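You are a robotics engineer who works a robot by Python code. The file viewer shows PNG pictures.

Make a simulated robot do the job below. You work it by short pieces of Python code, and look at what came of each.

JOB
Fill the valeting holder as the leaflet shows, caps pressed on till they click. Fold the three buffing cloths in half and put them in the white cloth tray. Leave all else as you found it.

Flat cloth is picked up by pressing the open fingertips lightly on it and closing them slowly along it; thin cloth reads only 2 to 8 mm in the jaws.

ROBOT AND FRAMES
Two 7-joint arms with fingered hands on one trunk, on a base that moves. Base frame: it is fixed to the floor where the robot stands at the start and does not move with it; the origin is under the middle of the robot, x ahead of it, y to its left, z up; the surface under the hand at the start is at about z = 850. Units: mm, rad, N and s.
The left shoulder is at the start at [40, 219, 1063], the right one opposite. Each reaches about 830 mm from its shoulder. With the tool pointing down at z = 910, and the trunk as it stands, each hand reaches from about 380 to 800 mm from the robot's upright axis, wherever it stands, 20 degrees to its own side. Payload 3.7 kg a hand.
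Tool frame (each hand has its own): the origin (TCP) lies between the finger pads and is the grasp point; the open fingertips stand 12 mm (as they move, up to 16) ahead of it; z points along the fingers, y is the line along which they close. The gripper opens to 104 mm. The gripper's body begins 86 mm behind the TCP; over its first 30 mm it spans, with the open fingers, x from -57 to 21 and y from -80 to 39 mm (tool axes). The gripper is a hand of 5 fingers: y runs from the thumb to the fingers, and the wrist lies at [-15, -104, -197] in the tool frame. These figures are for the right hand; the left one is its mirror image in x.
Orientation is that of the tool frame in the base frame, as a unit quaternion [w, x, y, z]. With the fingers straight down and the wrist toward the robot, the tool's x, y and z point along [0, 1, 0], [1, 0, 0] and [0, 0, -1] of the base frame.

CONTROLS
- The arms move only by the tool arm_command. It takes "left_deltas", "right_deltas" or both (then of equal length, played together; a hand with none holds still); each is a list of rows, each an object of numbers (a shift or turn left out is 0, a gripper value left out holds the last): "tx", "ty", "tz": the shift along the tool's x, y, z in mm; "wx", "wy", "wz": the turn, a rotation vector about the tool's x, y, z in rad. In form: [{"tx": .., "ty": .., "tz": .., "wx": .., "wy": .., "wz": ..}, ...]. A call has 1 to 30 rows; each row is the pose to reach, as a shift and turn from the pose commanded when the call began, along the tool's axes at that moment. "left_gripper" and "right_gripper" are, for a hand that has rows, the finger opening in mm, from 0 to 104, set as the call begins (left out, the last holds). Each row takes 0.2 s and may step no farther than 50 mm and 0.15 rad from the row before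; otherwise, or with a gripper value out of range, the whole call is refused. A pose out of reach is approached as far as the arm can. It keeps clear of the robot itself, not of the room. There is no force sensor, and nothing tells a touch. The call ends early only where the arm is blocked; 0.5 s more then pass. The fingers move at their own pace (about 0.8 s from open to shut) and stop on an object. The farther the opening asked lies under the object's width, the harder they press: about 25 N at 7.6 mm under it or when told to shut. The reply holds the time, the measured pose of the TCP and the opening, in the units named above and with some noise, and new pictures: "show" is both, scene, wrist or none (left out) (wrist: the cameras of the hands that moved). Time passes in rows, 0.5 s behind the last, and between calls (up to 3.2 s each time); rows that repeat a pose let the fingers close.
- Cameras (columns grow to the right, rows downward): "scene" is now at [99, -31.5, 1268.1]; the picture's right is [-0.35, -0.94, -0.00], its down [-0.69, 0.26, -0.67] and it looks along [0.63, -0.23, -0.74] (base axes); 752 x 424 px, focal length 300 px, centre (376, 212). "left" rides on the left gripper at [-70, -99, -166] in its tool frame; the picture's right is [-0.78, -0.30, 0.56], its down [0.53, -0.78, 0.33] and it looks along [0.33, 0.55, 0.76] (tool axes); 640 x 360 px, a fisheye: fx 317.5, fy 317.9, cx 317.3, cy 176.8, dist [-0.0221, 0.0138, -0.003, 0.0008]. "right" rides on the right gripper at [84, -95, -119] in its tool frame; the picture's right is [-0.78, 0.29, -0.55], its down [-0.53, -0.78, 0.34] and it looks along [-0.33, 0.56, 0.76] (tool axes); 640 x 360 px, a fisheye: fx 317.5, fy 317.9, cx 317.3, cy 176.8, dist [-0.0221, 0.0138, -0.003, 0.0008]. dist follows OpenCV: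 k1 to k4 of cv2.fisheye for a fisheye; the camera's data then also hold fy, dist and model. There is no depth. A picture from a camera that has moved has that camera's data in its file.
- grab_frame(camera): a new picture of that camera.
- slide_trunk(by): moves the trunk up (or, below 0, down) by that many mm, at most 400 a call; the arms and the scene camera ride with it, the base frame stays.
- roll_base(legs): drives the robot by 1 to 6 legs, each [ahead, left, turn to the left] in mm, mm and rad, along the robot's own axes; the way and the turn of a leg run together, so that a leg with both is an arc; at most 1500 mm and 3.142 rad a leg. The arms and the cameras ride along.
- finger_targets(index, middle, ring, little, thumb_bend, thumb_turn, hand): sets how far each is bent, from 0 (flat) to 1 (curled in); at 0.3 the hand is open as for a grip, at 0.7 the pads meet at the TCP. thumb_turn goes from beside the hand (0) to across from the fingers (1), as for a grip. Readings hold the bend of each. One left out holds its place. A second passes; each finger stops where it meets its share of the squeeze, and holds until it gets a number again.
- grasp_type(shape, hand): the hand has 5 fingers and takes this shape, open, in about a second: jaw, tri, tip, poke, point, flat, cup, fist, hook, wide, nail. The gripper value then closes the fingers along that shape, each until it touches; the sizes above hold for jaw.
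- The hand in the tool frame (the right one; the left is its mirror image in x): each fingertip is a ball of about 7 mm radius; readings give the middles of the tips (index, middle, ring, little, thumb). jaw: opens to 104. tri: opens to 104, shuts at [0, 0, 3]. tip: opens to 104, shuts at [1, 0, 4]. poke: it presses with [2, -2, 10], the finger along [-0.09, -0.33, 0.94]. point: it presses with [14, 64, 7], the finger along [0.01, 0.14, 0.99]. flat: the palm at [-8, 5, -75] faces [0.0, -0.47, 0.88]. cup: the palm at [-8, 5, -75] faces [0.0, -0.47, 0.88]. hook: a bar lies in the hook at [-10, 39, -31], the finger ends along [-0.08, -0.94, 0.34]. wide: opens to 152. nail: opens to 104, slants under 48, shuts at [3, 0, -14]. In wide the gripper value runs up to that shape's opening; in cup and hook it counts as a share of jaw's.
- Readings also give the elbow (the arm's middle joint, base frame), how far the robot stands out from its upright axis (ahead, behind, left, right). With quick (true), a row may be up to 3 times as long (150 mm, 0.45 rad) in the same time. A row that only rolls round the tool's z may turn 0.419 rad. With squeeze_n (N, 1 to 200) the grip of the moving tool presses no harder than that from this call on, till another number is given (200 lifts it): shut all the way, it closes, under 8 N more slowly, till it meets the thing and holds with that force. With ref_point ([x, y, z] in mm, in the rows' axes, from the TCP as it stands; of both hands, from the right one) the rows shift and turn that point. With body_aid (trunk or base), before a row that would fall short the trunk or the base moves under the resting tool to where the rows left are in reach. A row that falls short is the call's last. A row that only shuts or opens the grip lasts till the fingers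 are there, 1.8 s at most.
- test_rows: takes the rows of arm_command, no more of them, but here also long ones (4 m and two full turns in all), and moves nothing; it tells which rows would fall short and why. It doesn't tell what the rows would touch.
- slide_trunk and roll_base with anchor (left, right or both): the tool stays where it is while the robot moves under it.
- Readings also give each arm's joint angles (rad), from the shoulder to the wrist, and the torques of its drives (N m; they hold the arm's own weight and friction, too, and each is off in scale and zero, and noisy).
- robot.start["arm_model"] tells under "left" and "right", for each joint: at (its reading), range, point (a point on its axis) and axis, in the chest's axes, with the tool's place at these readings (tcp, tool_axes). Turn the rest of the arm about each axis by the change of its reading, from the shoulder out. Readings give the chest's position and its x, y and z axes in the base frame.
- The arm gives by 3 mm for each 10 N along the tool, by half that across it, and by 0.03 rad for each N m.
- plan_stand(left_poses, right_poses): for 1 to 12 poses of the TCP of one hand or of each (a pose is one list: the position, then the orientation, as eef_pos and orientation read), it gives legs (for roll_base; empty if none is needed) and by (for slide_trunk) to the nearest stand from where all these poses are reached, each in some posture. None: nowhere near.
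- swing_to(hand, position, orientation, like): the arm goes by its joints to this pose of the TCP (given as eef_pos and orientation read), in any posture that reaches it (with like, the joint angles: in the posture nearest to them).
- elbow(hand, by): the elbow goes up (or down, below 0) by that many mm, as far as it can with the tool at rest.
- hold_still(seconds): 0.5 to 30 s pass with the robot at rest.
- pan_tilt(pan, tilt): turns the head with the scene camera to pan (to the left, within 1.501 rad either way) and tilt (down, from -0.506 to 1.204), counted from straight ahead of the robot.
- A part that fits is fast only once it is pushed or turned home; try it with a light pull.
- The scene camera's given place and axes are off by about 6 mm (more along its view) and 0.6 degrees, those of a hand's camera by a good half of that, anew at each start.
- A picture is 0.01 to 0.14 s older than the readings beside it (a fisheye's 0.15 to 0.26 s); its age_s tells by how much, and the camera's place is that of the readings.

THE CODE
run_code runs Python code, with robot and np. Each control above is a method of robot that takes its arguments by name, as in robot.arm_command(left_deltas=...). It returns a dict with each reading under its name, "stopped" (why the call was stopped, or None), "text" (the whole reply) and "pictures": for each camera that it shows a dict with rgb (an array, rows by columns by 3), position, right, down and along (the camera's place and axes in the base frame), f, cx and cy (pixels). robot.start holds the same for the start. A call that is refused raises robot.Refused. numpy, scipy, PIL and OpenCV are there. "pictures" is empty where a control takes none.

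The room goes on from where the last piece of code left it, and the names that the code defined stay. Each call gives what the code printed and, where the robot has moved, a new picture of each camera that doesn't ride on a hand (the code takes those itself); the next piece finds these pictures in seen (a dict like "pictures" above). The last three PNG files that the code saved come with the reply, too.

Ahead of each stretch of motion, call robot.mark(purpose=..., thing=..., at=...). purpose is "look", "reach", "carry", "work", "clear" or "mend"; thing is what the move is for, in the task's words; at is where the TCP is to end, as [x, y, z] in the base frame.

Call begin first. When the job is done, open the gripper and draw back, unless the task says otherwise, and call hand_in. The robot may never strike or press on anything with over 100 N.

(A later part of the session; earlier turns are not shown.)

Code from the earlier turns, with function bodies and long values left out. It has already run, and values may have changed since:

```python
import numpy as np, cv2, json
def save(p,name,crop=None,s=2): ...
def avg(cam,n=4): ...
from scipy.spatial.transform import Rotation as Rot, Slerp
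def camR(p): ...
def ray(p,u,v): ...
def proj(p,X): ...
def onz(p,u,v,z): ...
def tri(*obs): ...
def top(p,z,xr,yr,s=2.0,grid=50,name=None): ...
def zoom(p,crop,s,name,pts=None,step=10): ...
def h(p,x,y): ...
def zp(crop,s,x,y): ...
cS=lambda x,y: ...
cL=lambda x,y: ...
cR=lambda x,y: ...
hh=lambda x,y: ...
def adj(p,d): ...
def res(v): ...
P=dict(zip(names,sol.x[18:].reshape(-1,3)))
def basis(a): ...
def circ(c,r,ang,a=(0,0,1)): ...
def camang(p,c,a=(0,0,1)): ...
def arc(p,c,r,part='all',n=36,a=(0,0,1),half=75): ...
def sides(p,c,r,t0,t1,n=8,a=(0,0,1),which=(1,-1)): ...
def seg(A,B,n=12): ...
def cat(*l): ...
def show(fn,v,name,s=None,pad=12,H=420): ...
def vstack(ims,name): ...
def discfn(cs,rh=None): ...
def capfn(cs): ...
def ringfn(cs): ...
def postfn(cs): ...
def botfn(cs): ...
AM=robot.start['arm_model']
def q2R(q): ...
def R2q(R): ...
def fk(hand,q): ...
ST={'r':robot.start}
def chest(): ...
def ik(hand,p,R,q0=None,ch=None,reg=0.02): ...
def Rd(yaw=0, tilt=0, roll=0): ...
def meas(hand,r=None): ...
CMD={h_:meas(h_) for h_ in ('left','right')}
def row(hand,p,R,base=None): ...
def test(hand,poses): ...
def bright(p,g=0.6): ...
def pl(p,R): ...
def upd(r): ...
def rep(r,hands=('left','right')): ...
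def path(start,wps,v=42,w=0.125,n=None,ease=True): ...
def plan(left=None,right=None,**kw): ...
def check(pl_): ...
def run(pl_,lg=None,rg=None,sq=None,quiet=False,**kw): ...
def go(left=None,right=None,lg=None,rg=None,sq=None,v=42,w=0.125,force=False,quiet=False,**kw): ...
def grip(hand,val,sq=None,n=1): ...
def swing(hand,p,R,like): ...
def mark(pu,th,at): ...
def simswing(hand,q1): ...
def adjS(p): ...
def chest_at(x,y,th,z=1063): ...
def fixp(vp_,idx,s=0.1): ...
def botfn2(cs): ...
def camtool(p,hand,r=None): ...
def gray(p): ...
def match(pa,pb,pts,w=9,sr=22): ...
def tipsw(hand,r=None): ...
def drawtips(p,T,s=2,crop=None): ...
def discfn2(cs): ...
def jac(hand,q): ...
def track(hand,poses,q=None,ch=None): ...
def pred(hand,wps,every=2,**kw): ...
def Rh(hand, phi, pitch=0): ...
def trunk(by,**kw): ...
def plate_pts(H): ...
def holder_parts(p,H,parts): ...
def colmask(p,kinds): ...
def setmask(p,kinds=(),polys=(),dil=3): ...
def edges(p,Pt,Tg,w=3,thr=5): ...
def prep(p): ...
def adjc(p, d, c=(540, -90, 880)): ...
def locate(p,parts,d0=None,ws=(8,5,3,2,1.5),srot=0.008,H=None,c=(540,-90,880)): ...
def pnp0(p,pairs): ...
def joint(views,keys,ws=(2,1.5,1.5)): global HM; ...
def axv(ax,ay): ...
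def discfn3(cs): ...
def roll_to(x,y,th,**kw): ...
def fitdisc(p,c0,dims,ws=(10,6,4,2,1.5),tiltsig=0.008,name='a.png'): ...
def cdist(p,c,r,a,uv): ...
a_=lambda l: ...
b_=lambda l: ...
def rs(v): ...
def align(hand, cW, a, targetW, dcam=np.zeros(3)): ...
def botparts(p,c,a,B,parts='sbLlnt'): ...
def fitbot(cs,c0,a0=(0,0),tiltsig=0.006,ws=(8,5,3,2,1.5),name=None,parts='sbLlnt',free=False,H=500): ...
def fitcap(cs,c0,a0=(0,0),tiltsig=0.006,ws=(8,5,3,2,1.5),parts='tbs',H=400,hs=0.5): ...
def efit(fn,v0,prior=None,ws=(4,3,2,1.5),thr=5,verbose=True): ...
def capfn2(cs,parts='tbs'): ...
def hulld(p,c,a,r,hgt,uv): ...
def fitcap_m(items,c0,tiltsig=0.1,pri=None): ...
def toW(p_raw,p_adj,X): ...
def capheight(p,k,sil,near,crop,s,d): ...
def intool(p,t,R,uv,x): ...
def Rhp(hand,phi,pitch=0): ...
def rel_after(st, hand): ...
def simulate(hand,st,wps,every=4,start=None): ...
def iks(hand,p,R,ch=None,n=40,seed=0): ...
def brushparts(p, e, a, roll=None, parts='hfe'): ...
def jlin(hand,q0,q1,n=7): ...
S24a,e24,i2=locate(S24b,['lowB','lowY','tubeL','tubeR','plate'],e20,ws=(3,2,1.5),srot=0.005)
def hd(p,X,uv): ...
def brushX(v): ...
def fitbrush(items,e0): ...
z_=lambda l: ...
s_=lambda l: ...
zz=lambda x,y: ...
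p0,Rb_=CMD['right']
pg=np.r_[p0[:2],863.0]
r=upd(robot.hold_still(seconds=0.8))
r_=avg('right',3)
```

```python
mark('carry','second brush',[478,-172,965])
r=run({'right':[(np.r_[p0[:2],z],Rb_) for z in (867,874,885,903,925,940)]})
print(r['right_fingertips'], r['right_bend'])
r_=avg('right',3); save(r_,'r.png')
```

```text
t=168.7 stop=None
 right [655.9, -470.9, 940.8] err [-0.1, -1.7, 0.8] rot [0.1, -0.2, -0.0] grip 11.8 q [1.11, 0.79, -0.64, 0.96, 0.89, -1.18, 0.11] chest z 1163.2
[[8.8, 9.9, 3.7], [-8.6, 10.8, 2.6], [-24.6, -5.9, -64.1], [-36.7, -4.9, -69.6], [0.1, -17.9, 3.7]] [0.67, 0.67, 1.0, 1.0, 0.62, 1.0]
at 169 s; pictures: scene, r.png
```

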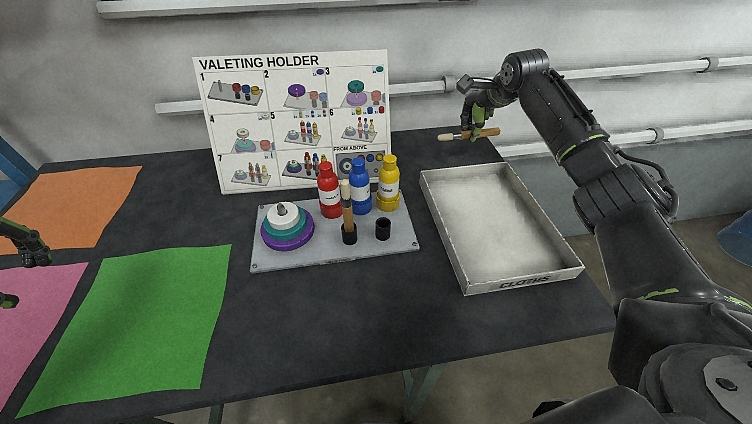

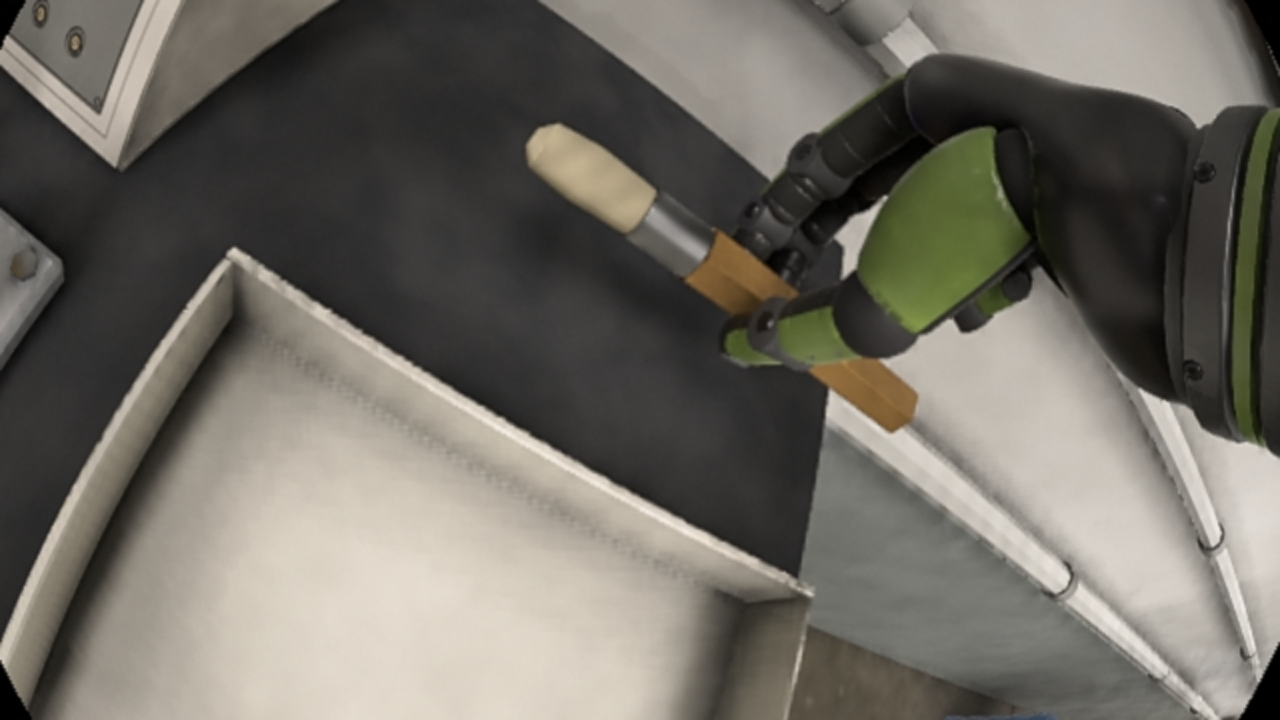

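```python
print(np.array(AM['right']['range']))
print(P.keys() if isinstance(P,dict) else P)
sL=avg('scene',4); rL=avg('right',4)
zoom(rL,(250,45,475,230),5,'a.png'); zoom(sL,(430,110,510,150),14,'b.png')
```

```text
[[-1.15  2.97]
 [-0.4   2.57]
 [-2.57  2.57]
 [ 0.03  2.51]
 [-2.86  2.86]
 [-2.01  2.01]
 [-3.    3.  ]]
dict_keys(['scrFR', 'scrFL', 'scrBL', 'scrBR', 'ringR', 'ringB', 'ringY', 'tubeL', 'tubeR', 'white', 'noz', 'bcap', 'rcap', 'trayBL', 'purple', 'leafBR', 'trayBR', 'trayFR', 'trayFL', 'postT', 'postB'])
at 169 s; pictures: a.png, b.png
```

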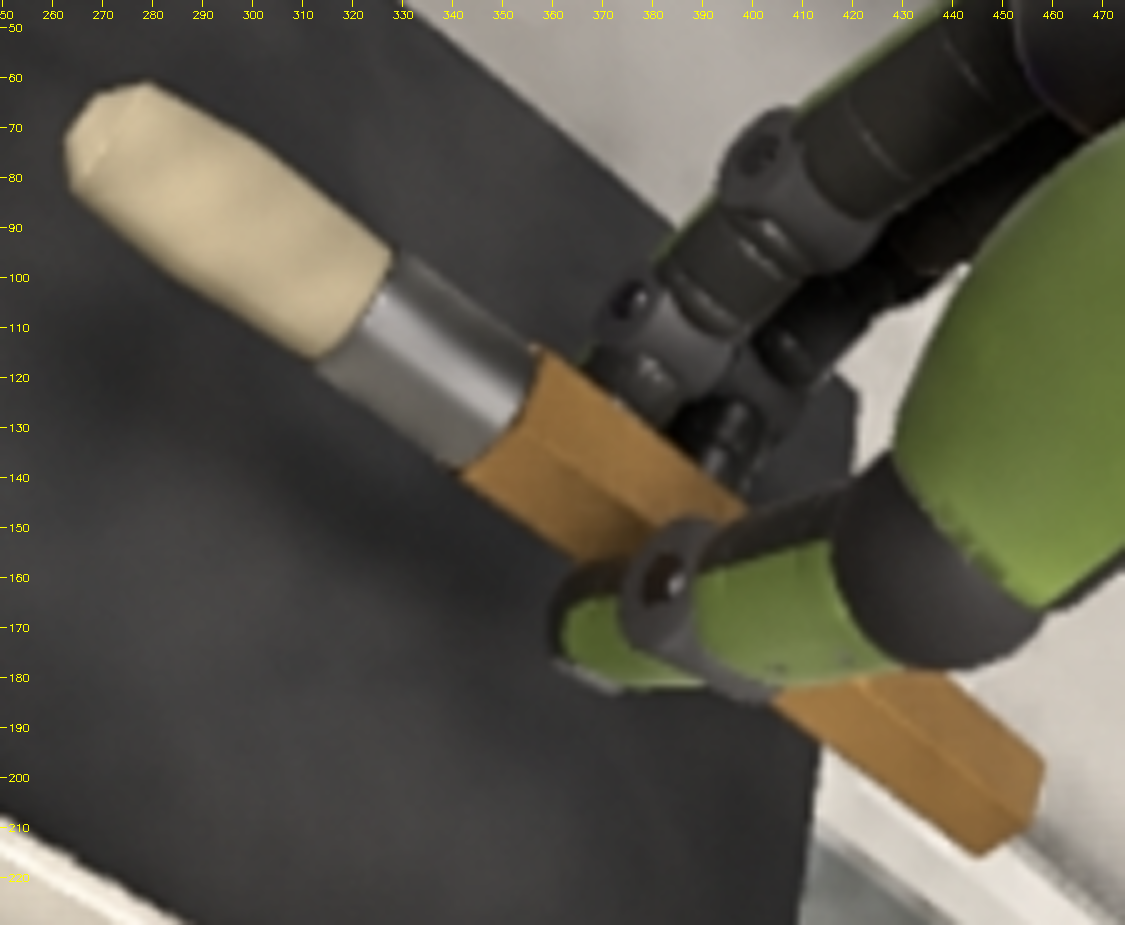

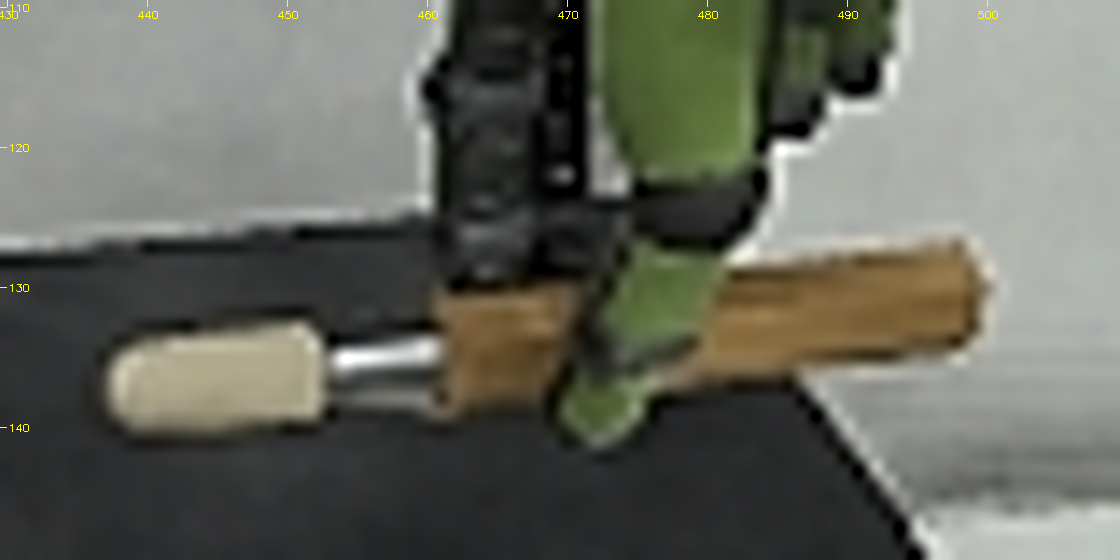

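```python
def intoframe(p,t,R,R2,t2=np.zeros(3)):
    q=dict(p); M=R2@R.T
    q['position']=M@(p['position']-t)+t2
    for k in ('right','down','along'): q[k]=M@p[k]
    return q
t_,R_=meas('right'); R0h=Rh('right',0)
ca=(250,45,475,230); cb=(430,110,510,150)
hs_r=[zp(ca,5,*q) for q in [(542,344),(600,390),(680,452),(740,504),(950,672),(1000,718),(1045,765),(1030,828),(980,857),(900,797),(840,752),(780,708),(570,560),(510,515),(462,479)]]
fs_r=[zp(ca,5,*q) for q in [(420,262),(470,300),(520,338),(330,380),(380,418),(430,455)]]
tp_r=zp(ca,5,88,118)
hs_s=[zp(cb,14,*q) for q in [(750,266),(850,253),(950,243),(986,295),(950,352),(850,370),(750,385),(520,407),(460,414),(470,290)]]
tp_s=zp(cb,14,108,390)
print(np.round(e24,4))
v=fitbrush([(intoframe(rL,t_,R_,R0h),hs_r,fs_r,tp_r)],[0,0,-80])
print('tool end',R0h.T@v[:3],'axis',R0h.T@axv(*v[3:5]))
v2=fitbrush([(intoframe(rL,t_,R_,R0h),hs_r,fs_r,tp_r),(intoframe(sL,t_,R_,R0h),hs_s,[],tp_s)],[0,0,-80])
print('tool end',R0h.T@v2[:3],'axis',R0h.T@axv(*v2[3:5]))
c,C=chest()
for phi in (20,35,50,65):
    print('phi',phi)
    o=iks('right',[476,-172,1008],Rh('right',phi),n=30)
    for q,el,m in o[:2]+o[len(o)//2:len(o)//2+1]: print('   ',q.round(2),el.round(),round(m,2))
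```

```text
[-0.99  0.16  1.47  0.    0.   -0.  ]
end [ -1.     5.72 -73.73] tilt [-2.7  4.8] roll 16 len 157.8 rms 0.37 sd [0.56 0.55 0.67 0.61 0.7 ]
tool end [-73.73  -5.72  -1.  ] axis [ 1.   -0.08 -0.05]
end [ -0.38   5.19 -74.65] tilt [-2.6  4.7] roll 16 len 158.6 rms 1.75 sd [0.64 0.71 0.85 0.69 0.75]
tool end [-74.65  -5.19  -0.38] axis [ 1.   -0.08 -0.05]
phi 20
    [ 1.21  0.76 -1.93  2.33 -0.52 -1.98 -2.89] [ 273. -423. 1072.] 0.03
    [ 1.2   0.77 -1.92  2.33 -0.53 -1.97 -2.89] [ 272. -424. 1071.] 0.03
    [ 0.26  0.64 -0.89  2.33 -0.89 -1.45  2.81] [ 129. -394.  912.] 0.18
phi 35
    [ 1.36  0.96 -2.11  2.37 -0.62 -1.6  -2.76] [ 239. -467. 1113.] 0.15
    [ 1.25  0.99 -1.99  2.37 -0.65 -1.56 -2.82] [ 226. -473. 1097.] 0.15
    [ 0.22  0.87 -0.81  2.37 -0.74 -1.14  2.95] [ 109. -452.  958.] 0.05
phi 50
    [ 1.54  1.12 -2.29  2.32 -0.8  -1.19 -2.58] [ 200. -496. 1147.] 0.2
    [ 1.28  1.19 -1.99  2.32 -0.81 -1.1  -2.68] [ 177. -505. 1118.] 0.2
    [ 0.09  1.02 -0.61  2.32  2.48  0.7  -0.08] [  82. -482.  991.] 0.19
phi 65
    [ 1.57  1.25 -2.26  2.19 -1.11 -0.77 -2.31] [ 164. -514. 1152.] 0.31
    [ 1.34  1.29 -1.99  2.19 -1.11 -0.7  -2.36] [ 149. -518. 1133.] 0.32
    [ 0.27  1.22 -0.77  2.19  2.18  0.4   0.44] [  96. -511. 1052.] 0.32
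at 169 s; pictures: none, as the robot has not moved
```

```python
aT=np.array([1,-0.07,-0.03]); aT/=np.linalg.norm(aT); eT=np.array([-74,-1.0,0.5])
def upright(phi):
    R=Rh('right',phi); a=R@aT; ax=np.cross(a,[0,0,1.]); return Rot.from_rotvec(ax/np.linalg.norm(ax)*np.arcsin(np.linalg.norm(ax))).as_matrix()@R
def mixR(A,B,t): return Slerp([0,1],Rot.from_matrix([A,B]))(t).as_matrix()
for phi in (38,48):
    Rf=upright(phi); pf=np.array([476,-172,925])-Rf@eT
    wps=[([610,-450,985],mixR(Rb_,Rf,0.15)),([520,-380,1020],mixR(Rb_,Rf,0.5)),([455,-255,1020],mixR(Rb_,Rf,0.9)),(pf,Rf)]
    print('phi',phi,pf.round(1)); o=pred('right',wps)
    print(check(plan(None,wps)))
```

```text
phi 38 [ 481.1 -175.8  998.7]
   [ 642. -464.  955.] q [ 1.06  0.85 -0.6   1.08  0.93 -1.21  0.19] elbow [ 248. -447. 1072.] wrist [ 530. -471. 1149.] e 0.0
   [ 600. -445.  990.] q [ 0.86  1.02 -0.44  1.41  1.07 -1.19  0.47] elbow [ 192. -484. 1065.] wrist [ 467. -476. 1167.] e 0.0
   [ 561. -419. 1010.] q [ 0.55  1.19 -0.26  1.68  1.18 -1.02  0.78] elbow [ 130. -510. 1070.] wrist [ 406. -470. 1163.] e 0.0
   [ 527. -388. 1020.] q [ 0.03  1.37  0.06  1.92  1.16 -0.72  1.18] elbow [  71. -529. 1104.] wrist [ 351. -451. 1143.] e 0.0
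   [ 496. -352. 1020.] q [-0.29  1.16  0.37  2.14  0.91 -0.7   1.46] elbow [  33. -512. 1046.] wrist [ 303. -419. 1111.] e 0.0
   [ 468. -309. 1020.] q [-0.31  0.86  0.37  2.33  0.63 -0.75  1.65] elbow [   5. -463.  966.] wrist [ 261. -373. 1077.] e 0.0
   [ 455. -257. 1020.] q [-0.27  0.51  0.22  2.46  0.32 -0.77  1.76] elbow [  -6. -376.  894.] wrist [ 239. -309. 1042.] e 0.0
   [ 474. -192. 1004.] q [-0.2   0.17 -0.01  2.4  -0.01 -0.71  1.76] elbow [   6. -271.  854.] wrist [ 254. -234. 1006.] e 0.0
   [ 481. -176.  999.] q [-0.19  0.09 -0.06  2.36 -0.08 -0.67  1.75] elbow [   9. -245.  850.] wrist [ 261. -215.  997.] e 0.0
every row is in reach
right fingertips at the last pose, as now bent (base frame): [[490.0, -183.0, 1007.0], [489.0, -184.0, 990.0], [425.0, -213.0, 976.0], [420.0, -216.0, 964.0], [472.0, -162.0, 1000.0]]
phi 48 [ 481.7 -174.9  998.7]
   [ 641. -464.  956.] q [ 1.06  0.85 -0.6   1.07  0.94 -1.21  0.18] elbow [ 248. -448. 1073.] wrist [ 530. -472. 1150.] e 0.0
   [ 596. -442.  993.] q [ 0.85  1.02 -0.43  1.4   1.11 -1.2   0.44] elbow [ 191. -484. 1065.] wrist [ 465. -482. 1170.] e 0.0
   [ 554. -413. 1012.] q [ 0.53  1.2  -0.23  1.67  1.27 -1.03  0.72] elbow [ 127. -511. 1071.] wrist [ 403. -478. 1164.] e 0.0
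   [ 519. -379. 1020.] q [-0.04  1.35  0.14  1.9   1.33 -0.7   1.04] elbow [  66. -528. 1097.] wrist [ 349. -461. 1140.] e 0.0
   [ 486. -338. 1020.] q [-0.32  1.12  0.41  2.12  1.11 -0.66  1.29] elbow [  25. -507. 1034.] wrist [ 299. -429. 1104.] e 0.0
   [ 460. -288. 1020.] q [-0.33  0.82  0.38  2.31  0.83 -0.65  1.51] elbow [  -2. -455.  959.] wrist [ 260. -378. 1065.] e 0.0
   [ 461. -225. 1015.] q [-0.24  0.48  0.17  2.39  0.5  -0.67  1.62] elbow [   2. -367.  887.] wrist [ 253. -307. 1027.] e 0.0
   [ 482. -175.  999.] q [-0.17  0.24  0.01  2.32  0.29 -0.63  1.6 ] elbow [  17. -294.  857.] wrist [ 271. -251.  997.] e 0.0
every row is in reach
right fingertips at the last pose, as now bent (base frame): [[492.0, -181.0, 1007.0], [491.0, -182.0, 990.0], [432.0, -221.0, 976.0], [428.0, -225.0, 964.0], [470.0, -162.0, 1000.0]]
at 169 s; pictures: scene
```

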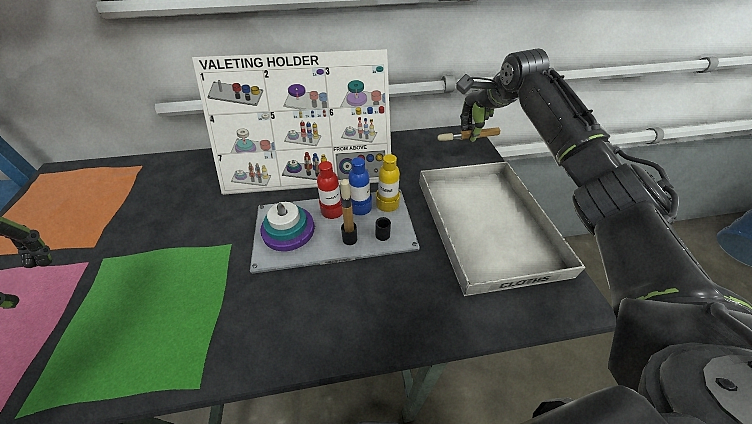

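```python
Rf=upright(42); pf=np.array([476,-172,927])-Rf@eT; print(pf)
c,C=chest()
pre=pf+[-22,-22,12]
sols=iks('right',pre,Rf,n=70,seed=3)
seenq=[]
for q,el,m in sols:
    if m>0.2 and all(np.abs(q-s_).max()>0.25 for s_ in seenq): seenq.append(q); print(q.round(2),el.round(),round(m,2))
qn=np.array(ST['r']['right_joint angles'])
for like in ([1.0,1.1,-1.7,2.33,2.4,1.05,0.35],[0.4,1.1,-1.0,2.33,2.3,0.9,0.1],[0.0,0.7,-0.4,2.35,-0.6,-0.9,2.4]):
    q1,e,el=ik('right',pre,Rf,like,reg=0.01); print('to',q1.round(2),round(e,2),el.round()); jlin('right',qn,q1,9)
```

```text
[ 481.4  -175.43 1000.73]
to [ 1.01  1.26 -1.69  2.44  2.47  1.18  0.3 ] 0.0 [ 146. -514. 1101.]
     [ 655. -469.  943.] bristle [ 668. -389.  943.] end [ 642. -551.  943.] elbow [ 264. -434. 1076.] wrist [ 549. -467. 1140.]
     [ 692. -395.  979.] bristle [ 689. -314.  986.] end [ 695. -478.  972.] elbow [ 252. -446. 1077.] wrist [ 538. -430. 1138.]
     [ 693. -308. 1009.] bristle [ 674. -231. 1026.] end [ 713. -386.  992.] elbow [ 239. -458. 1079.] wrist [ 521. -391. 1125.]
     [ 664. -227. 1033.] bristle [ 632. -159. 1062.] end [ 698. -297. 1003.] elbow [ 225. -469. 1081.] wrist [ 495. -355. 1102.]
     [ 619. -169. 1052.] bristle [ 580. -114. 1096.] end [ 660. -226. 1007.] elbow [ 210. -479. 1083.] wrist [ 459. -324. 1075.]
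     [ 573. -140. 1065.] bristle [ 535. -100. 1124.] end [ 612. -181. 1005.] elbow [ 195. -489. 1087.] wrist [ 414. -297. 1048.]
     [ 534. -140. 1066.] bristle [ 505. -116. 1138.] end [ 563. -165.  993.] elbow [ 179. -498. 1091.] wrist [ 361. -277. 1026.]
     [ 499. -162. 1049.] bristle [ 486. -152. 1128.] end [ 513. -171.  967.] elbow [ 163. -506. 1095.] wrist [ 303. -262. 1012.]
     [ 459. -197. 1013.] bristle [ 465. -200. 1094.] end [ 454. -195.  930.] elbow [ 146. -514. 1101.] wrist [ 242. -251. 1011.]
to [ 0.37  1.21 -0.98  2.44  2.5   1.05  0.1 ] 0.0 [ 106. -509. 1049.]
     [ 655. -469.  943.] bristle [ 668. -389.  943.] end [ 642. -551.  943.] elbow [ 264. -434. 1076.] wrist [ 549. -467. 1140.]
     [ 682. -400.  957.] bristle [ 680. -319.  968.] end [ 684. -482.  947.] elbow [ 245. -446. 1062.] wrist [ 533. -439. 1120.]
     [ 680. -322.  979.] bristle [ 664. -246. 1000.] end [ 697. -400.  957.] elbow [ 225. -457. 1051.] wrist [ 511. -408. 1097.]
     [ 655. -252. 1004.] bristle [ 627. -184. 1039.] end [ 684. -321.  969.] elbow [ 205. -467. 1043.] wrist [ 482. -377. 1073.]
     [ 615. -201. 1030.] bristle [ 581. -146. 1078.] end [ 651. -257.  981.] elbow [ 184. -477. 1038.] wrist [ 446. -346. 1049.]
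     [ 573. -174. 1051.] bristle [ 539. -134. 1112.] end [ 609. -215.  988.] elbow [ 163. -486. 1037.] wrist [ 403. -317. 1029.]
     [ 535. -169. 1058.] bristle [ 508. -145. 1130.] end [ 563. -194.  984.] elbow [ 143. -494. 1038.] wrist [ 353. -291. 1014.]
     [ 500. -179. 1045.] bristle [ 487. -170. 1125.] end [ 514. -189.  964.] elbow [ 124. -502. 1042.] wrist [ 299. -269. 1007.]
     [ 459. -197. 1013.] bristle [ 465. -200. 1094.] end [ 454. -195.  930.] elbow [ 106. -509. 1049.] wrist [ 242. -251. 1011.]
to [-0.18  0.77 -0.25  2.44 -0.39 -0.76  2.62] 0.0 [  27. -435.  933.]
     [ 655. -469.  943.] bristle [ 668. -389.  943.] end [ 642. -551.  943.] elbow [ 264. -434. 1076.] wrist [ 549. -467. 1140.]
     [ 655. -442.  912.] bristle [ 679. -365.  916.] end [ 630. -521.  908.] elbow [ 248. -434. 1043.] wrist [ 535. -429. 1101.]
     [ 650. -410.  891.] bristle [ 682. -337.  903.] end [ 616. -485.  878.] elbow [ 226. -434. 1013.] wrist [ 512. -393. 1066.]
     [ 638. -373.  880.] bristle [ 675. -306.  905.] end [ 600. -443.  856.] elbow [ 200. -434.  987.] wrist [ 479. -360. 1037.]
     [ 619. -334.  882.] bristle [ 656. -274.  922.] end [ 582. -396.  842.] elbow [ 169. -434.  965.] wrist [ 439. -331. 1015.]
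     [ 592. -295.  897.] bristle [ 624. -245.  952.] end [ 559. -346.  841.] elbow [ 136. -434.  949.] wrist [ 394. -305. 1002.]
     [ 556. -257.  925.] bristle [ 580. -221.  993.] end [ 531. -294.  855.] elbow [ 101. -435.  938.] wrist [ 345. -283.  996.]
     [ 511. -224.  964.] bristle [ 526. -206. 1042.] end [ 496. -242.  885.] elbow [  64. -435.  932.] wrist [ 294. -265.  999.]
     [ 459. -197. 1013.] bristle [ 465. -200. 1094.] end [ 454. -195.  930.] elbow [  27. -435.  933.] wrist [ 242. -252. 1011.]
at 169 s; pictures: none, as the robot has not moved
```

```python
Rf=upright(40); pf=np.array([476,-172,927])-Rf@eT
for mid,fr in (([515,-385,1035],0.45),([500,-360,1040],0.55)):
    wps=[([600,-445,1000],mixR(Rb_,Rf,0.15)),(mid,mixR(Rb_,Rf,fr))]
    o=track('right',path(CMD['right'],wps)); qm=o[-1][0]; print('mid',qm.round(2),o[-1][1].round())
    for like in ([0.4,1.1,-1.0,2.33,2.3,0.9,0.1],[-0.1,0.85,-0.35,2.35,-0.5,-0.85,2.6]):
        q1,e,el=ik('right',pf+[0,0,6],Rf,like,reg=0.01); print('to',q1.round(2),round(e,2),el.round()); jlin('right',qm,q1,7)
        o2=track('right',path((pf+[0,0,6],Rf),[(pf-[0,0,62],Rf)],v=10),q=q1); print('   inserted',o2[-1][0].round(2),o2[-1][1].round(),o2[-1][2].round())
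```

```text
mid [-0.07  1.42  0.19  1.95  1.24 -0.75  1.14] [  66. -532. 1119.]
to [ 0.43  1.05 -1.    2.37  2.54  1.11 -0.02] 0.0 [ 131. -484. 1012.]
     [ 515. -385. 1035.] bristle [ 539. -328. 1087.] end [ 490. -444.  982.] elbow [  66. -532. 1119.] wrist [ 344. -450. 1164.]
     [ 506. -291. 1040.] bristle [ 508. -243. 1105.] end [ 505. -341.  973.] elbow [  70. -528. 1097.] wrist [ 342. -420. 1120.]
     [ 494. -226. 1064.] bristle [ 480. -195. 1138.] end [ 508. -257.  989.] elbow [  77. -522. 1077.] wrist [ 336. -383. 1083.]
     [ 487. -193. 1089.] bristle [ 465. -179. 1165.] end [ 509. -206. 1010.] elbow [  87. -515. 1057.] wrist [ 325. -342. 1053.]
     [ 488. -182. 1093.] bristle [ 467. -181. 1171.] end [ 510. -184. 1012.] elbow [ 100. -506. 1040.] wrist [ 309. -300. 1030.]
     [ 491. -181. 1065.] bristle [ 479. -185. 1145.] end [ 504. -176.  983.] elbow [ 114. -496. 1024.] wrist [ 288. -259. 1014.]
     [ 481. -176. 1007.] bristle [ 487. -178. 1088.] end [ 476. -173.  924.] elbow [ 131. -484. 1012.] wrist [ 262. -222. 1005.]
   inserted [ 0.32  0.98 -1.05  2.2   2.31  1.04  0.14] [ 118. -472.  987.] [ 262. -222.  937.]
to [-0.02  0.7  -0.42  2.37 -0.47 -0.86  2.63] 0.0 [  62. -417.  917.]
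     [ 515. -385. 1035.] bristle [ 539. -328. 1087.] end [ 490. -444.  982.] elbow [  66. -532. 1119.] wrist [ 344. -450. 1164.]
     [ 513. -369.  987.] bristle [ 543. -318. 1041.] end [ 482. -422.  931.] elbow [  64. -524. 1080.] wrist [ 338. -424. 1114.]
     [ 511. -342.  954.] bristle [ 544. -297. 1013.] end [ 478. -388.  894.] elbow [  62. -511. 1043.] wrist [ 328. -390. 1073.]
     [ 509. -305.  939.] bristle [ 541. -268. 1004.] end [ 477. -342.  872.] elbow [  62. -494. 1007.] wrist [ 316. -351. 1041.]
     [ 506. -262.  943.] bristle [ 532. -235. 1015.] end [ 479. -289.  869.] elbow [  61. -472.  974.] wrist [ 300. -308. 1019.]
     [ 497. -217.  966.] bristle [ 515. -203. 1044.] end [ 479. -230.  886.] elbow [  61. -447.  944.] wrist [ 283. -264. 1007.]
     [ 481. -176. 1007.] bristle [ 487. -178. 1088.] end [ 476. -173.  924.] elbow [  62. -417.  917.] wrist [ 262. -222. 1005.]
   inserted [-0.16  0.6  -0.4   2.2  -0.71 -0.65  2.77] [  25. -391.  899.] [ 262. -222.  937.]
mid [-0.19  1.23  0.37  2.09  1.08 -0.81  1.29] [  49. -519. 1063.]
to [ 0.43  1.05 -1.    2.37  2.54  1.11 -0.02] 0.0 [ 131. -484. 1012.]
     [ 500. -360. 1040.] bristle [ 523. -312. 1101.] end [ 476. -409.  978.] elbow [  49. -519. 1063.] wrist [ 316. -431. 1146.]
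     [ 488. -259. 1055.] bristle [ 487. -219. 1126.] end [ 489. -299.  983.] elbow [  60. -514. 1050.] wrist [ 321. -397. 1112.]
     [ 471. -194. 1087.] bristle [ 453. -173. 1163.] end [ 489. -216. 1009.] elbow [  71. -509. 1039.] wrist [ 321. -360. 1082.]
     [ 464. -167. 1115.] bristle [ 438. -163. 1191.] end [ 490. -170. 1036.] elbow [  85. -503. 1029.] wrist [ 314. -322. 1056.]
     [ 472. -164. 1116.] bristle [ 447. -171. 1193.] end [ 497. -157. 1037.] elbow [  99. -497. 1021.] wrist [ 302. -286. 1035.]
     [ 484. -170. 1079.] bristle [ 469. -179. 1158.] end [ 499. -161.  998.] elbow [ 115. -491. 1015.] wrist [ 285. -251. 1018.]
     [ 481. -176. 1007.] bristle [ 487. -178. 1088.] end [ 476. -173.  924.] elbow [ 131. -484. 1012.] wrist [ 262. -222. 1005.]
   inserted [ 0.32  0.98 -1.05  2.2   2.31  1.04  0.14] [ 118. -472.  987.] [ 262. -222.  937.]
to [-0.02  0.7  -0.42  2.37 -0.47 -0.86  2.63] 0.0 [  62. -417.  917.]
     [ 500. -360. 1040.] bristle [ 523. -312. 1101.] end [ 476. -409.  978.] elbow [  49. -519. 1063.] wrist [ 316. -431. 1146.]
     [ 503. -348. 1001.] bristle [ 531. -306. 1064.] end [ 473. -392.  937.] elbow [  48. -508. 1035.] wrist [ 314. -406. 1106.]
     [ 504. -327.  974.] bristle [ 535. -291. 1041.] end [ 473. -363.  907.] elbow [  49. -495. 1008.] wrist [ 309. -375. 1072.]
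     [ 505. -297.  961.] bristle [ 533. -269. 1031.] end [ 475. -325.  889.] elbow [  50. -479.  983.] wrist [ 301. -340. 1044.]
     [ 502. -259.  962.] bristle [ 526. -240. 1037.] end [ 478. -279.  885.] elbow [  53. -460.  959.] wrist [ 291. -302. 1024.]
     [ 495. -218.  978.] bristle [ 511. -208. 1057.] end [ 479. -228.  897.] elbow [  57. -440.  937.] wrist [ 278. -262. 1011.]
     [ 481. -176. 1007.] bristle [ 487. -178. 1088.] end [ 476. -173.  924.] elbow [  62. -417.  917.] wrist [ 262. -222. 1005.]
   inserted [-0.16  0.6  -0.4   2.2  -0.71 -0.65  2.77] [  25. -391.  899.] [ 262. -222.  937.]
at 169 s; pictures: none, as the robot has not moved
```

```python
wps=[([600,-445,1000],mixR(Rb_,Rf,0.15)),([508,-374,1037],mixR(Rb_,Rf,0.5))]
go(right=wps)
if ST['r']['right_grip_width']>6:
    ph=pf+[-2,-2,6]
    q1,e,el=ik('right',ph,Rf,[0.45,1.1,-1.05,2.35,2.4,1.0,0.05],reg=0.01); print(q1.round(2),e,el.round())
    c,C=chest(); jlin('right',np.array(ST['r']['right_joint angles']),q1,7)
    swing('right',ph,Rf,q1)
sH=avg('scene',5); rH=avg('right',5); save(rH,'r.png'); zoom(sH,(320,130,450,270),7,'b.png')
```

```text
t=170.7 stop=None
 right [506.9, -376.0, 1037.1] err [-1.1, -2.0, 0.1] rot [0.1, -0.3, -0.3] grip 11.8 q [-0.13, 1.29, 0.31, 2.02, 1.15, -0.81, 1.2] chest z 1163.3
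[ 0.46  1.07 -1.04  2.38  2.54  1.12  0.01] 2.3335620288436777e-05 [ 132. -487. 1019.]
     [ 506. -375. 1039.] bristle [ 530. -322. 1096.] end [ 482. -429.  981.] elbow [  56. -524. 1080.] wrist [ 328. -442. 1156.]
     [ 497. -273. 1051.] bristle [ 497. -229. 1119.] end [ 498. -319.  981.] elbow [  65. -519. 1066.] wrist [ 331. -407. 1118.]
     [ 482. -206. 1080.] bristle [ 464. -180. 1154.] end [ 499. -233. 1003.] elbow [  75. -514. 1053.] wrist [ 329. -369. 1085.]
     [ 474. -174. 1106.] bristle [ 449. -166. 1182.] end [ 499. -183. 1027.] elbow [  88. -508. 1041.] wrist [ 320. -330. 1057.]
     [ 478. -168. 1108.] bristle [ 454. -172. 1185.] end [ 502. -165. 1029.] elbow [ 101. -502. 1032.] wrist [ 306. -291. 1035.]
     [ 486. -173. 1074.] bristle [ 472. -180. 1154.] end [ 500. -166.  993.] elbow [ 116. -495. 1024.] wrist [ 285. -255. 1017.]
     [ 479. -178. 1007.] bristle [ 485. -180. 1088.] end [ 474. -175.  924.] elbow [ 132. -487. 1019.] wrist [ 260. -224. 1005.]
Traceback (most recent call last):
  File "code110", line 7, in <module>
    swing('right',ph,Rf,q1)
    ~~~~~^^^^^^^^^^^^^^^^^^
  File "code12", line 52, in swing
    r=upd(robot.swing_to(hand=hand,position=[float(x) for x in p],orientation=R2q(R),like=[float(x) for x in like]))
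          ~~~~~~~~~~~~~~^^^^^^^^^^^^^^^^^^^^^^^^^^^^^^^^^^^^^^^^^^^^^^^^^^^^^^^^^^^^^^^^^^^^^^^^^^^^^^^^^^^^^^^^^^^
Refused: it found no way there; nothing moved
at 171 s; pictures: scene
```

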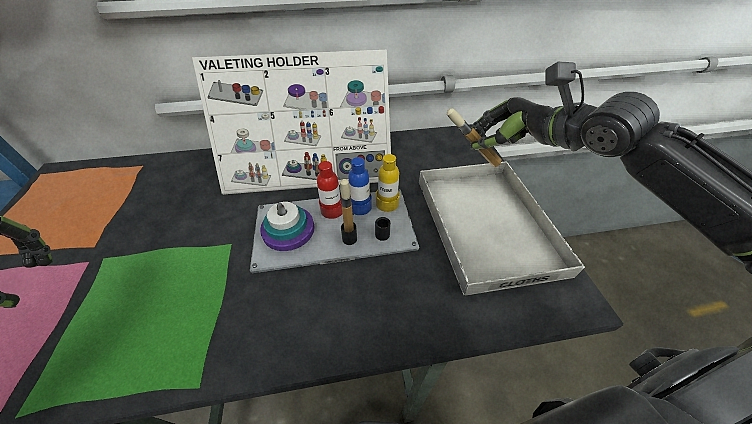

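```python
qm=np.array(ST['r']['right_joint angles']); c,C=chest()
for phi,dz,like in ((50,25,[0.45,1.1,-1.05,2.35,2.4,0.9,0.05]),(50,25,[0.0,1.0,-0.5,2.35,2.4,0.7,0.0]),(58,25,[0.3,1.15,-0.8,2.3,2.3,0.6,0.2]),(50,25,[0.9,1.2,-1.6,2.35,2.4,1.0,0.3])):
    R_=upright(phi); p_=np.array([476,-172,925+dz])-R_@eT
    q1,e,el=ik('right',p_,R_,like,reg=0.01); print(phi,p_.round(),q1.round(2),round(e,2),el.round()); jlin('right',qm,q1,6)
print('rows:')
R_=upright(45); p_=np.array([476,-172,927])-R_@eT
o=pred('right',[([470,-270,1030],mixR(Rb_,R_,0.85)),(p_,R_),(p_-[0,0,62],R_)])
```

```text
50 [ 482. -175. 1024.] [ 0.51  1.2  -1.01  2.36  2.6   0.85  0.08] 0.0 [ 122. -507. 1055.]
     [ 506. -375. 1039.] bristle [ 530. -322. 1096.] end [ 482. -429.  981.] elbow [  56. -524. 1080.] wrist [ 328. -442. 1156.]
     [ 492. -261. 1053.] bristle [ 491. -219. 1122.] end [ 494. -305.  983.] elbow [  68. -521. 1071.] wrist [ 332. -403. 1120.]
     [ 474. -192. 1084.] bristle [ 458. -169. 1160.] end [ 490. -216. 1006.] elbow [  81. -518. 1064.] wrist [ 328. -362. 1089.]
     [ 470. -165. 1104.] bristle [ 450. -160. 1183.] end [ 489. -170. 1024.] elbow [  94. -514. 1059.] wrist [ 317. -323. 1062.]
     [ 479. -165. 1087.] bristle [ 467. -168. 1167.] end [ 491. -161. 1005.] elbow [ 108. -510. 1056.] wrist [ 299. -288. 1039.]
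     [ 482. -175. 1024.] bristle [ 488. -176. 1105.] end [ 476. -173.  941.] elbow [ 122. -507. 1055.] wrist [ 274. -258. 1022.]
50 [ 482. -175. 1024.] [ 0.22  1.09 -0.66  2.36  2.7   0.77 -0.13] 0.0 [  98. -493. 1014.]
     [ 506. -375. 1039.] bristle [ 530. -322. 1096.] end [ 482. -429.  981.] elbow [  56. -524. 1080.] wrist [ 328. -442. 1156.]
     [ 489. -268. 1052.] bristle [ 488. -225. 1121.] end [ 491. -312.  982.] elbow [  62. -519. 1065.] wrist [ 328. -408. 1118.]
     [ 472. -204. 1084.] bristle [ 455. -180. 1160.] end [ 490. -228. 1007.] elbow [  69. -514. 1051.] wrist [ 323. -371. 1086.]
     [ 470. -180. 1105.] bristle [ 448. -174. 1183.] end [ 492. -187. 1025.] elbow [  78. -508. 1037.] wrist [ 312. -332. 1059.]
     [ 480. -178. 1088.] bristle [ 466. -180. 1168.] end [ 495. -176. 1006.] elbow [  88. -501. 1025.] wrist [ 296. -294. 1037.]
     [ 482. -175. 1024.] bristle [ 488. -176. 1105.] end [ 476. -173.  941.] elbow [  98. -493. 1014.] wrist [ 274. -258. 1022.]
58 [ 482. -174. 1024.] [ 0.4   1.24 -0.85  2.29  2.6   0.59  0.12] 0.0 [ 106. -513. 1061.]
     [ 506. -375. 1039.] bristle [ 530. -322. 1096.] end [ 482. -429.  981.] elbow [  56. -524. 1080.] wrist [ 328. -442. 1156.]
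     [ 492. -272. 1045.] bristle [ 494. -228. 1113.] end [ 489. -318.  976.] elbow [  66. -522. 1074.] wrist [ 332. -409. 1123.]
     [ 474. -206. 1067.] bristle [ 464. -178. 1142.] end [ 485. -234.  990.] elbow [  76. -520. 1069.] wrist [ 330. -375. 1093.]
     [ 469. -175. 1083.] bristle [ 455. -163. 1162.] end [ 483. -186. 1002.] elbow [  86. -517. 1065.] wrist [ 322. -342. 1066.]
     [ 476. -168. 1072.] bristle [ 468. -167. 1153.] end [ 484. -169.  990.] elbow [  96. -515. 1062.] wrist [ 308. -312. 1042.]
     [ 482. -174. 1024.] bristle [ 488. -175. 1105.] end [ 476. -173.  941.] elbow [ 106. -513. 1061.] wrist [ 288. -286. 1022.]
50 [ 482. -175. 1024.] [ 0.99  1.25 -1.55  2.36  2.54  0.95  0.28] 0.0 [ 149. -512. 1099.]
     [ 506. -375. 1039.] bristle [ 530. -322. 1096.] end [ 482. -429.  981.] elbow [  56. -524. 1080.] wrist [ 328. -442. 1156.]
     [ 495. -249. 1055.] bristle [ 493. -208. 1125.] end [ 497. -292.  984.] elbow [  77. -521. 1074.] wrist [ 337. -394. 1120.]
     [ 474. -172. 1087.] bristle [ 459. -152. 1164.] end [ 490. -193. 1008.] elbow [  97. -518. 1074.] wrist [ 336. -348. 1089.]
     [ 468. -142. 1105.] bristle [ 451. -140. 1184.] end [ 485. -144. 1024.] elbow [ 117. -516. 1078.] wrist [ 323. -308. 1063.]
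     [ 477. -146. 1086.] bristle [ 468. -151. 1166.] end [ 487. -140. 1003.] elbow [ 134. -513. 1086.] wrist [ 302. -277. 1040.]
     [ 482. -175. 1024.] bristle [ 488. -176. 1105.] end [ 476. -173.  941.] elbow [ 149. -512. 1099.] wrist [ 274. -258. 1022.]
rows:
   [ 499. -366. 1037.] q [-0.18  1.21  0.37  2.06  1.12 -0.82  1.22] elbow [  48. -517. 1057.] wrist [ 317. -438. 1145.] e 0.0
   [ 478. -327. 1035.] q [-0.24  0.97  0.43  2.22  0.95 -0.8   1.4 ] elbow [  24. -484.  993.] wrist [ 282. -407. 1109.] e 0.0
   [ 470. -275. 1030.] q [-0.21  0.7   0.3   2.35  0.68 -0.77  1.58] elbow [  18. -427.  927.] wrist [ 264. -354. 1068.] e 0.0
   [ 480. -188. 1012.] q [-0.14  0.29  0.03  2.38  0.24 -0.74  1.65] elbow [  26. -309.  861.] wrist [ 267. -258. 1020.] e 0.0
   [ 482. -175.  959.] q [-0.24  0.19 -0.02  2.24  0.18 -0.48  1.63] elbow [  -6. -278.  857.] wrist [ 268. -241.  957.] e 0.0
   [ 482. -175.  939.] q [-0.26  0.19 -0.03  2.18  0.18 -0.41  1.62] elbow [ -13. -278.  858.] wrist [ 268. -241.  937.] e 0.0
at 171 s; pictures: none, as the robot has not moved
```

```python
R58=upright(56); p58=np.array([476,-215,1045.])
q1,e,el=ik('right',p58,R58,[0.4,1.3,-0.85,2.3,2.55,0.6,0.12],reg=0.01); print(q1.round(2),round(e,2),el.round()); jlin('right',qm,q1,6)
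Rf=upright(44); pf=np.array([476,-172,925])-Rf@eT
o2=track('right',path((p58,R58),[(pf,Rf),(pf-[0,0,60],Rf)],v=15),q=q1)
for i in (3,len(o2)//2,-1): print(o2[i][0].round(2),o2[i][1].round(),o2[i][2].round())
try:
    swing('right',p58,R58,q1)
    print(ST['r']['right_elbow'])
except robot.Refused as e: print('refused',e)
```

```text
[ 0.37  1.42 -0.8   2.32  2.53  0.56  0.32] 0.0 [  84. -529. 1111.]
     [ 506. -375. 1039.] bristle [ 530. -322. 1096.] end [ 482. -429.  981.] elbow [  56. -524. 1080.] wrist [ 328. -442. 1156.]
     [ 491. -276. 1049.] bristle [ 495. -230. 1116.] end [ 488. -323.  981.] elbow [  66. -525. 1085.] wrist [ 331. -409. 1131.]
     [ 472. -213. 1070.] bristle [ 464. -183. 1145.] end [ 480. -245.  994.] elbow [  73. -526. 1090.] wrist [ 327. -380. 1107.]
     [ 464. -187. 1087.] bristle [ 454. -172. 1166.] end [ 474. -202. 1006.] elbow [  79. -527. 1097.] wrist [ 316. -355. 1084.]
     [ 469. -190. 1082.] bristle [ 464. -187. 1163.] end [ 474. -194.  999.] elbow [  82. -528. 1104.] wrist [ 300. -335. 1062.]
     [ 476. -215. 1045.] bristle [ 482. -216. 1126.] end [ 470. -214.  962.] elbow [  84. -529. 1111.] wrist [ 278. -320. 1043.]
[ 0.38  1.12 -0.91  2.35  2.56  0.91  0.02] [ 115. -497. 1028.] [ 269. -247. 1007.]
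[ 0.33  1.06 -0.94  2.31  2.47  0.95  0.04] [ 114. -486. 1008.] [ 266. -237.  983.]
[ 0.26  1.   -0.96  2.19  2.3   0.9   0.15] [ 106. -477.  989.] [ 266. -237.  937.]
refused it found no way there; nothing moved
at 171 s; pictures: scene
```

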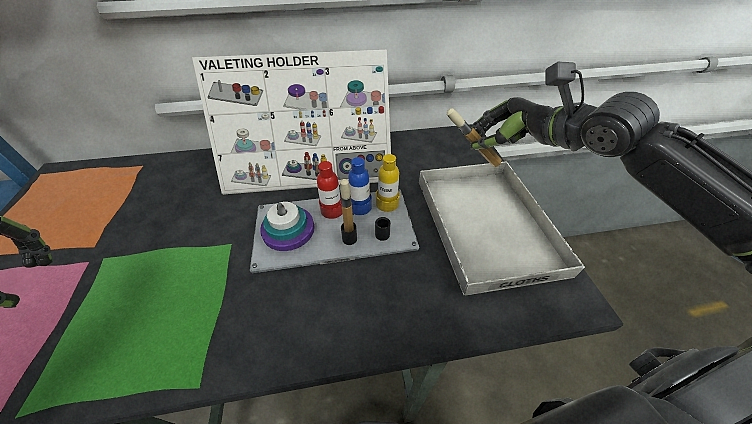

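```python
def jposes(hand,q0,q1,n):
    out=[]
    for t in np.linspace(0,1,n+1)[1:]:
        p,R,_=fk(hand,q0+(q1-q0)*t); out.append((c+C@p,C@R))
    return out
R50=upright(50); p50=np.array([479,-185,1028.])
for tgt,like in (((p58,R58),[0.4,1.3,-0.85,2.3,2.55,0.6,0.12]),((p50,R50),[0.3,1.15,-0.8,2.35,2.5,0.8,0.05])):
    q1,e,el=ik('right',*tgt,like,reg=0.01)
    wps=jposes('right',qm,q1,6)+[(pf,Rf)]
    print('----'); o=pred('right',wps)
    o2=track('right',path((pf,Rf),[(pf-[0,0,60],Rf)],v=15),q=o[-1][0]); print('inserted',o2[-1][0].round(2),o2[-1][1].round(),o2[-1][2].round())
    print(check(plan(None,wps))[:200])
```

```text
----
   [ 506. -353. 1038.] q [-0.1   1.29  0.25  2.03  1.2  -0.76  1.17] elbow [  59. -524. 1080.] wrist [ 330. -435. 1150.] e 0.0
   [ 494. -287. 1047.] q [-0.02  1.25  0.13  2.07  1.37 -0.63  1.03] elbow [  66. -520. 1068.] wrist [ 331. -413. 1134.] e 0.0
   [ 477. -228. 1064.] q [ 0.03  1.14  0.06  2.12  1.52 -0.54  0.9 ] elbow [  72. -507. 1035.] wrist [ 329. -388. 1114.] e 0.0
   [ 465. -191. 1084.] q [ 0.02  1.01  0.03  2.19  1.48 -0.43  0.98] elbow [  71. -487.  997.] wrist [ 319. -360. 1090.] e 0.0
   [ 468. -189. 1083.] q [-0.05  0.83  0.07  2.26  1.09 -0.42  1.36] elbow [  57. -453.  951.] wrist [ 301. -337. 1066.] e 0.0
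   [ 475. -213. 1054.] q [-0.12  0.59  0.16  2.31  0.79 -0.61  1.55] elbow [  37. -398.  903.] wrist [ 282. -326. 1048.] e 0.0
   [ 480. -190. 1010.] q [-0.16  0.23  0.06  2.35  0.33 -0.68  1.57] elbow [  19. -292.  856.] wrist [ 268. -261. 1009.] e 0.0
   [ 482. -175.  999.] q [-0.17  0.12  0.02  2.34  0.21 -0.66  1.55] elbow [  13. -255.  851.] wrist [ 266. -237.  997.] e 0.0
inserted [-0.26  0.13 -0.01  2.19  0.22 -0.42  1.52] [ -15. -259.  855.] [ 266. -237.  937.]
every row is in reach
right fingertips at the last pose, as now bent (base frame): [[491.0, -182.0, 1007.0], [490.0, -183.0, 989.0], [430.0, -219.0, 976.0], [424.0, -222.0, 964.0], [471.0, -162.0, 100
----
   [ 506. -352. 1038.] q [-0.1   1.28  0.26  2.03  1.19 -0.75  1.16] elbow [  58. -523. 1077.] wrist [ 329. -435. 1148.] e 0.0
   [ 495. -284. 1048.] q [-0.03  1.23  0.14  2.08  1.37 -0.6   1.  ] elbow [  64. -518. 1060.] wrist [ 330. -413. 1128.] e 0.0
   [ 479. -224. 1069.] q [ 0.02  1.1   0.06  2.13  1.5  -0.49  0.86] elbow [  71. -501. 1023.] wrist [ 327. -384. 1105.] e 0.0
   [ 467. -183. 1096.] q [ 0.03  0.94  0.01  2.19  1.49 -0.36  0.87] elbow [  74. -474.  979.] wrist [ 320. -351. 1080.] e 0.0
   [ 471. -173. 1103.] q [-0.    0.66  0.04  2.27  1.02 -0.4   1.26] elbow [  67. -413.  914.] wrist [ 304. -314. 1056.] e 0.0
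   [ 478. -180. 1067.] q [-0.06  0.35  0.11  2.34  0.67 -0.64  1.42] elbow [  50. -328.  866.] wrist [ 283. -286. 1038.] e 0.0
   [ 480. -182. 1014.] q [-0.14  0.13  0.09  2.36  0.38 -0.73  1.45] elbow [  23. -260.  850.] wrist [ 268. -254. 1012.] e 0.0
   [ 482. -175.  999.] q [-0.17  0.04  0.06  2.34  0.28 -0.68  1.43] elbow [  13. -233.  849.] wrist [ 266. -237.  997.] e 0.0
inserted [-0.26  0.07  0.03  2.19  0.32 -0.43  1.39] [ -15. -242.  854.] [ 266. -237.  937.]
every row is in reach
right fingertips at the last pose, as now bent (base frame): [[491.0, -182.0, 1007.0], [490.0, -183.0, 989.0], [430.0, -219.0, 976.0], [424.0, -222.0, 964.0], [471.0, -162.0, 100
at 171 s; pictures: scene
```

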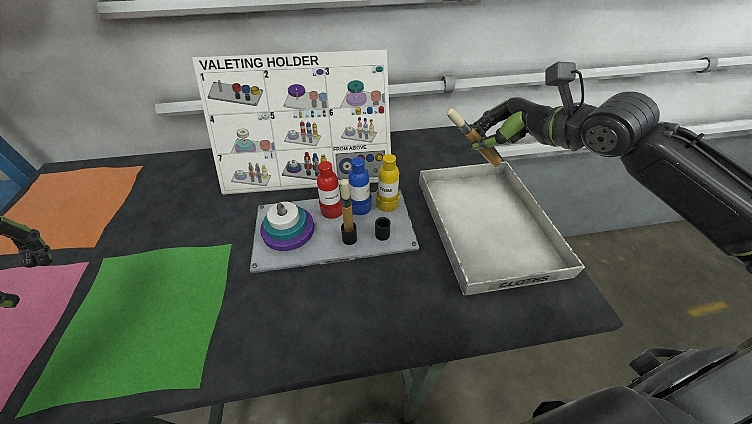

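```python
Rf=upright(42); pf=np.array([476,-172,925])-Rf@eT
wps=[([470,-270,1030],mixR(Rb_,Rf,0.85)),(pf+[-3,-22,12],Rf),(pf,Rf)]
go(right=wps); print(ST['r']['right_elbow'])
sH=avg('scene',5); rH=avg('right',5); save(rH,'r.png'); zoom(sH,(320,130,450,270),7,'b.png')
```

```text
t=173.5 stop=None
 right [480.4, -177.4, 998.7] err [-1.0, -2.0, -0.0] rot [-0.2, 0.1, 0.1] grip 11.7 q [-0.18, 0.18, -0.04, 2.35, 0.05, -0.65, 1.73] chest z 1163.8
[11.1, -275.2, 852.9]
at 174 s; pictures: scene, r.png, b.png
```

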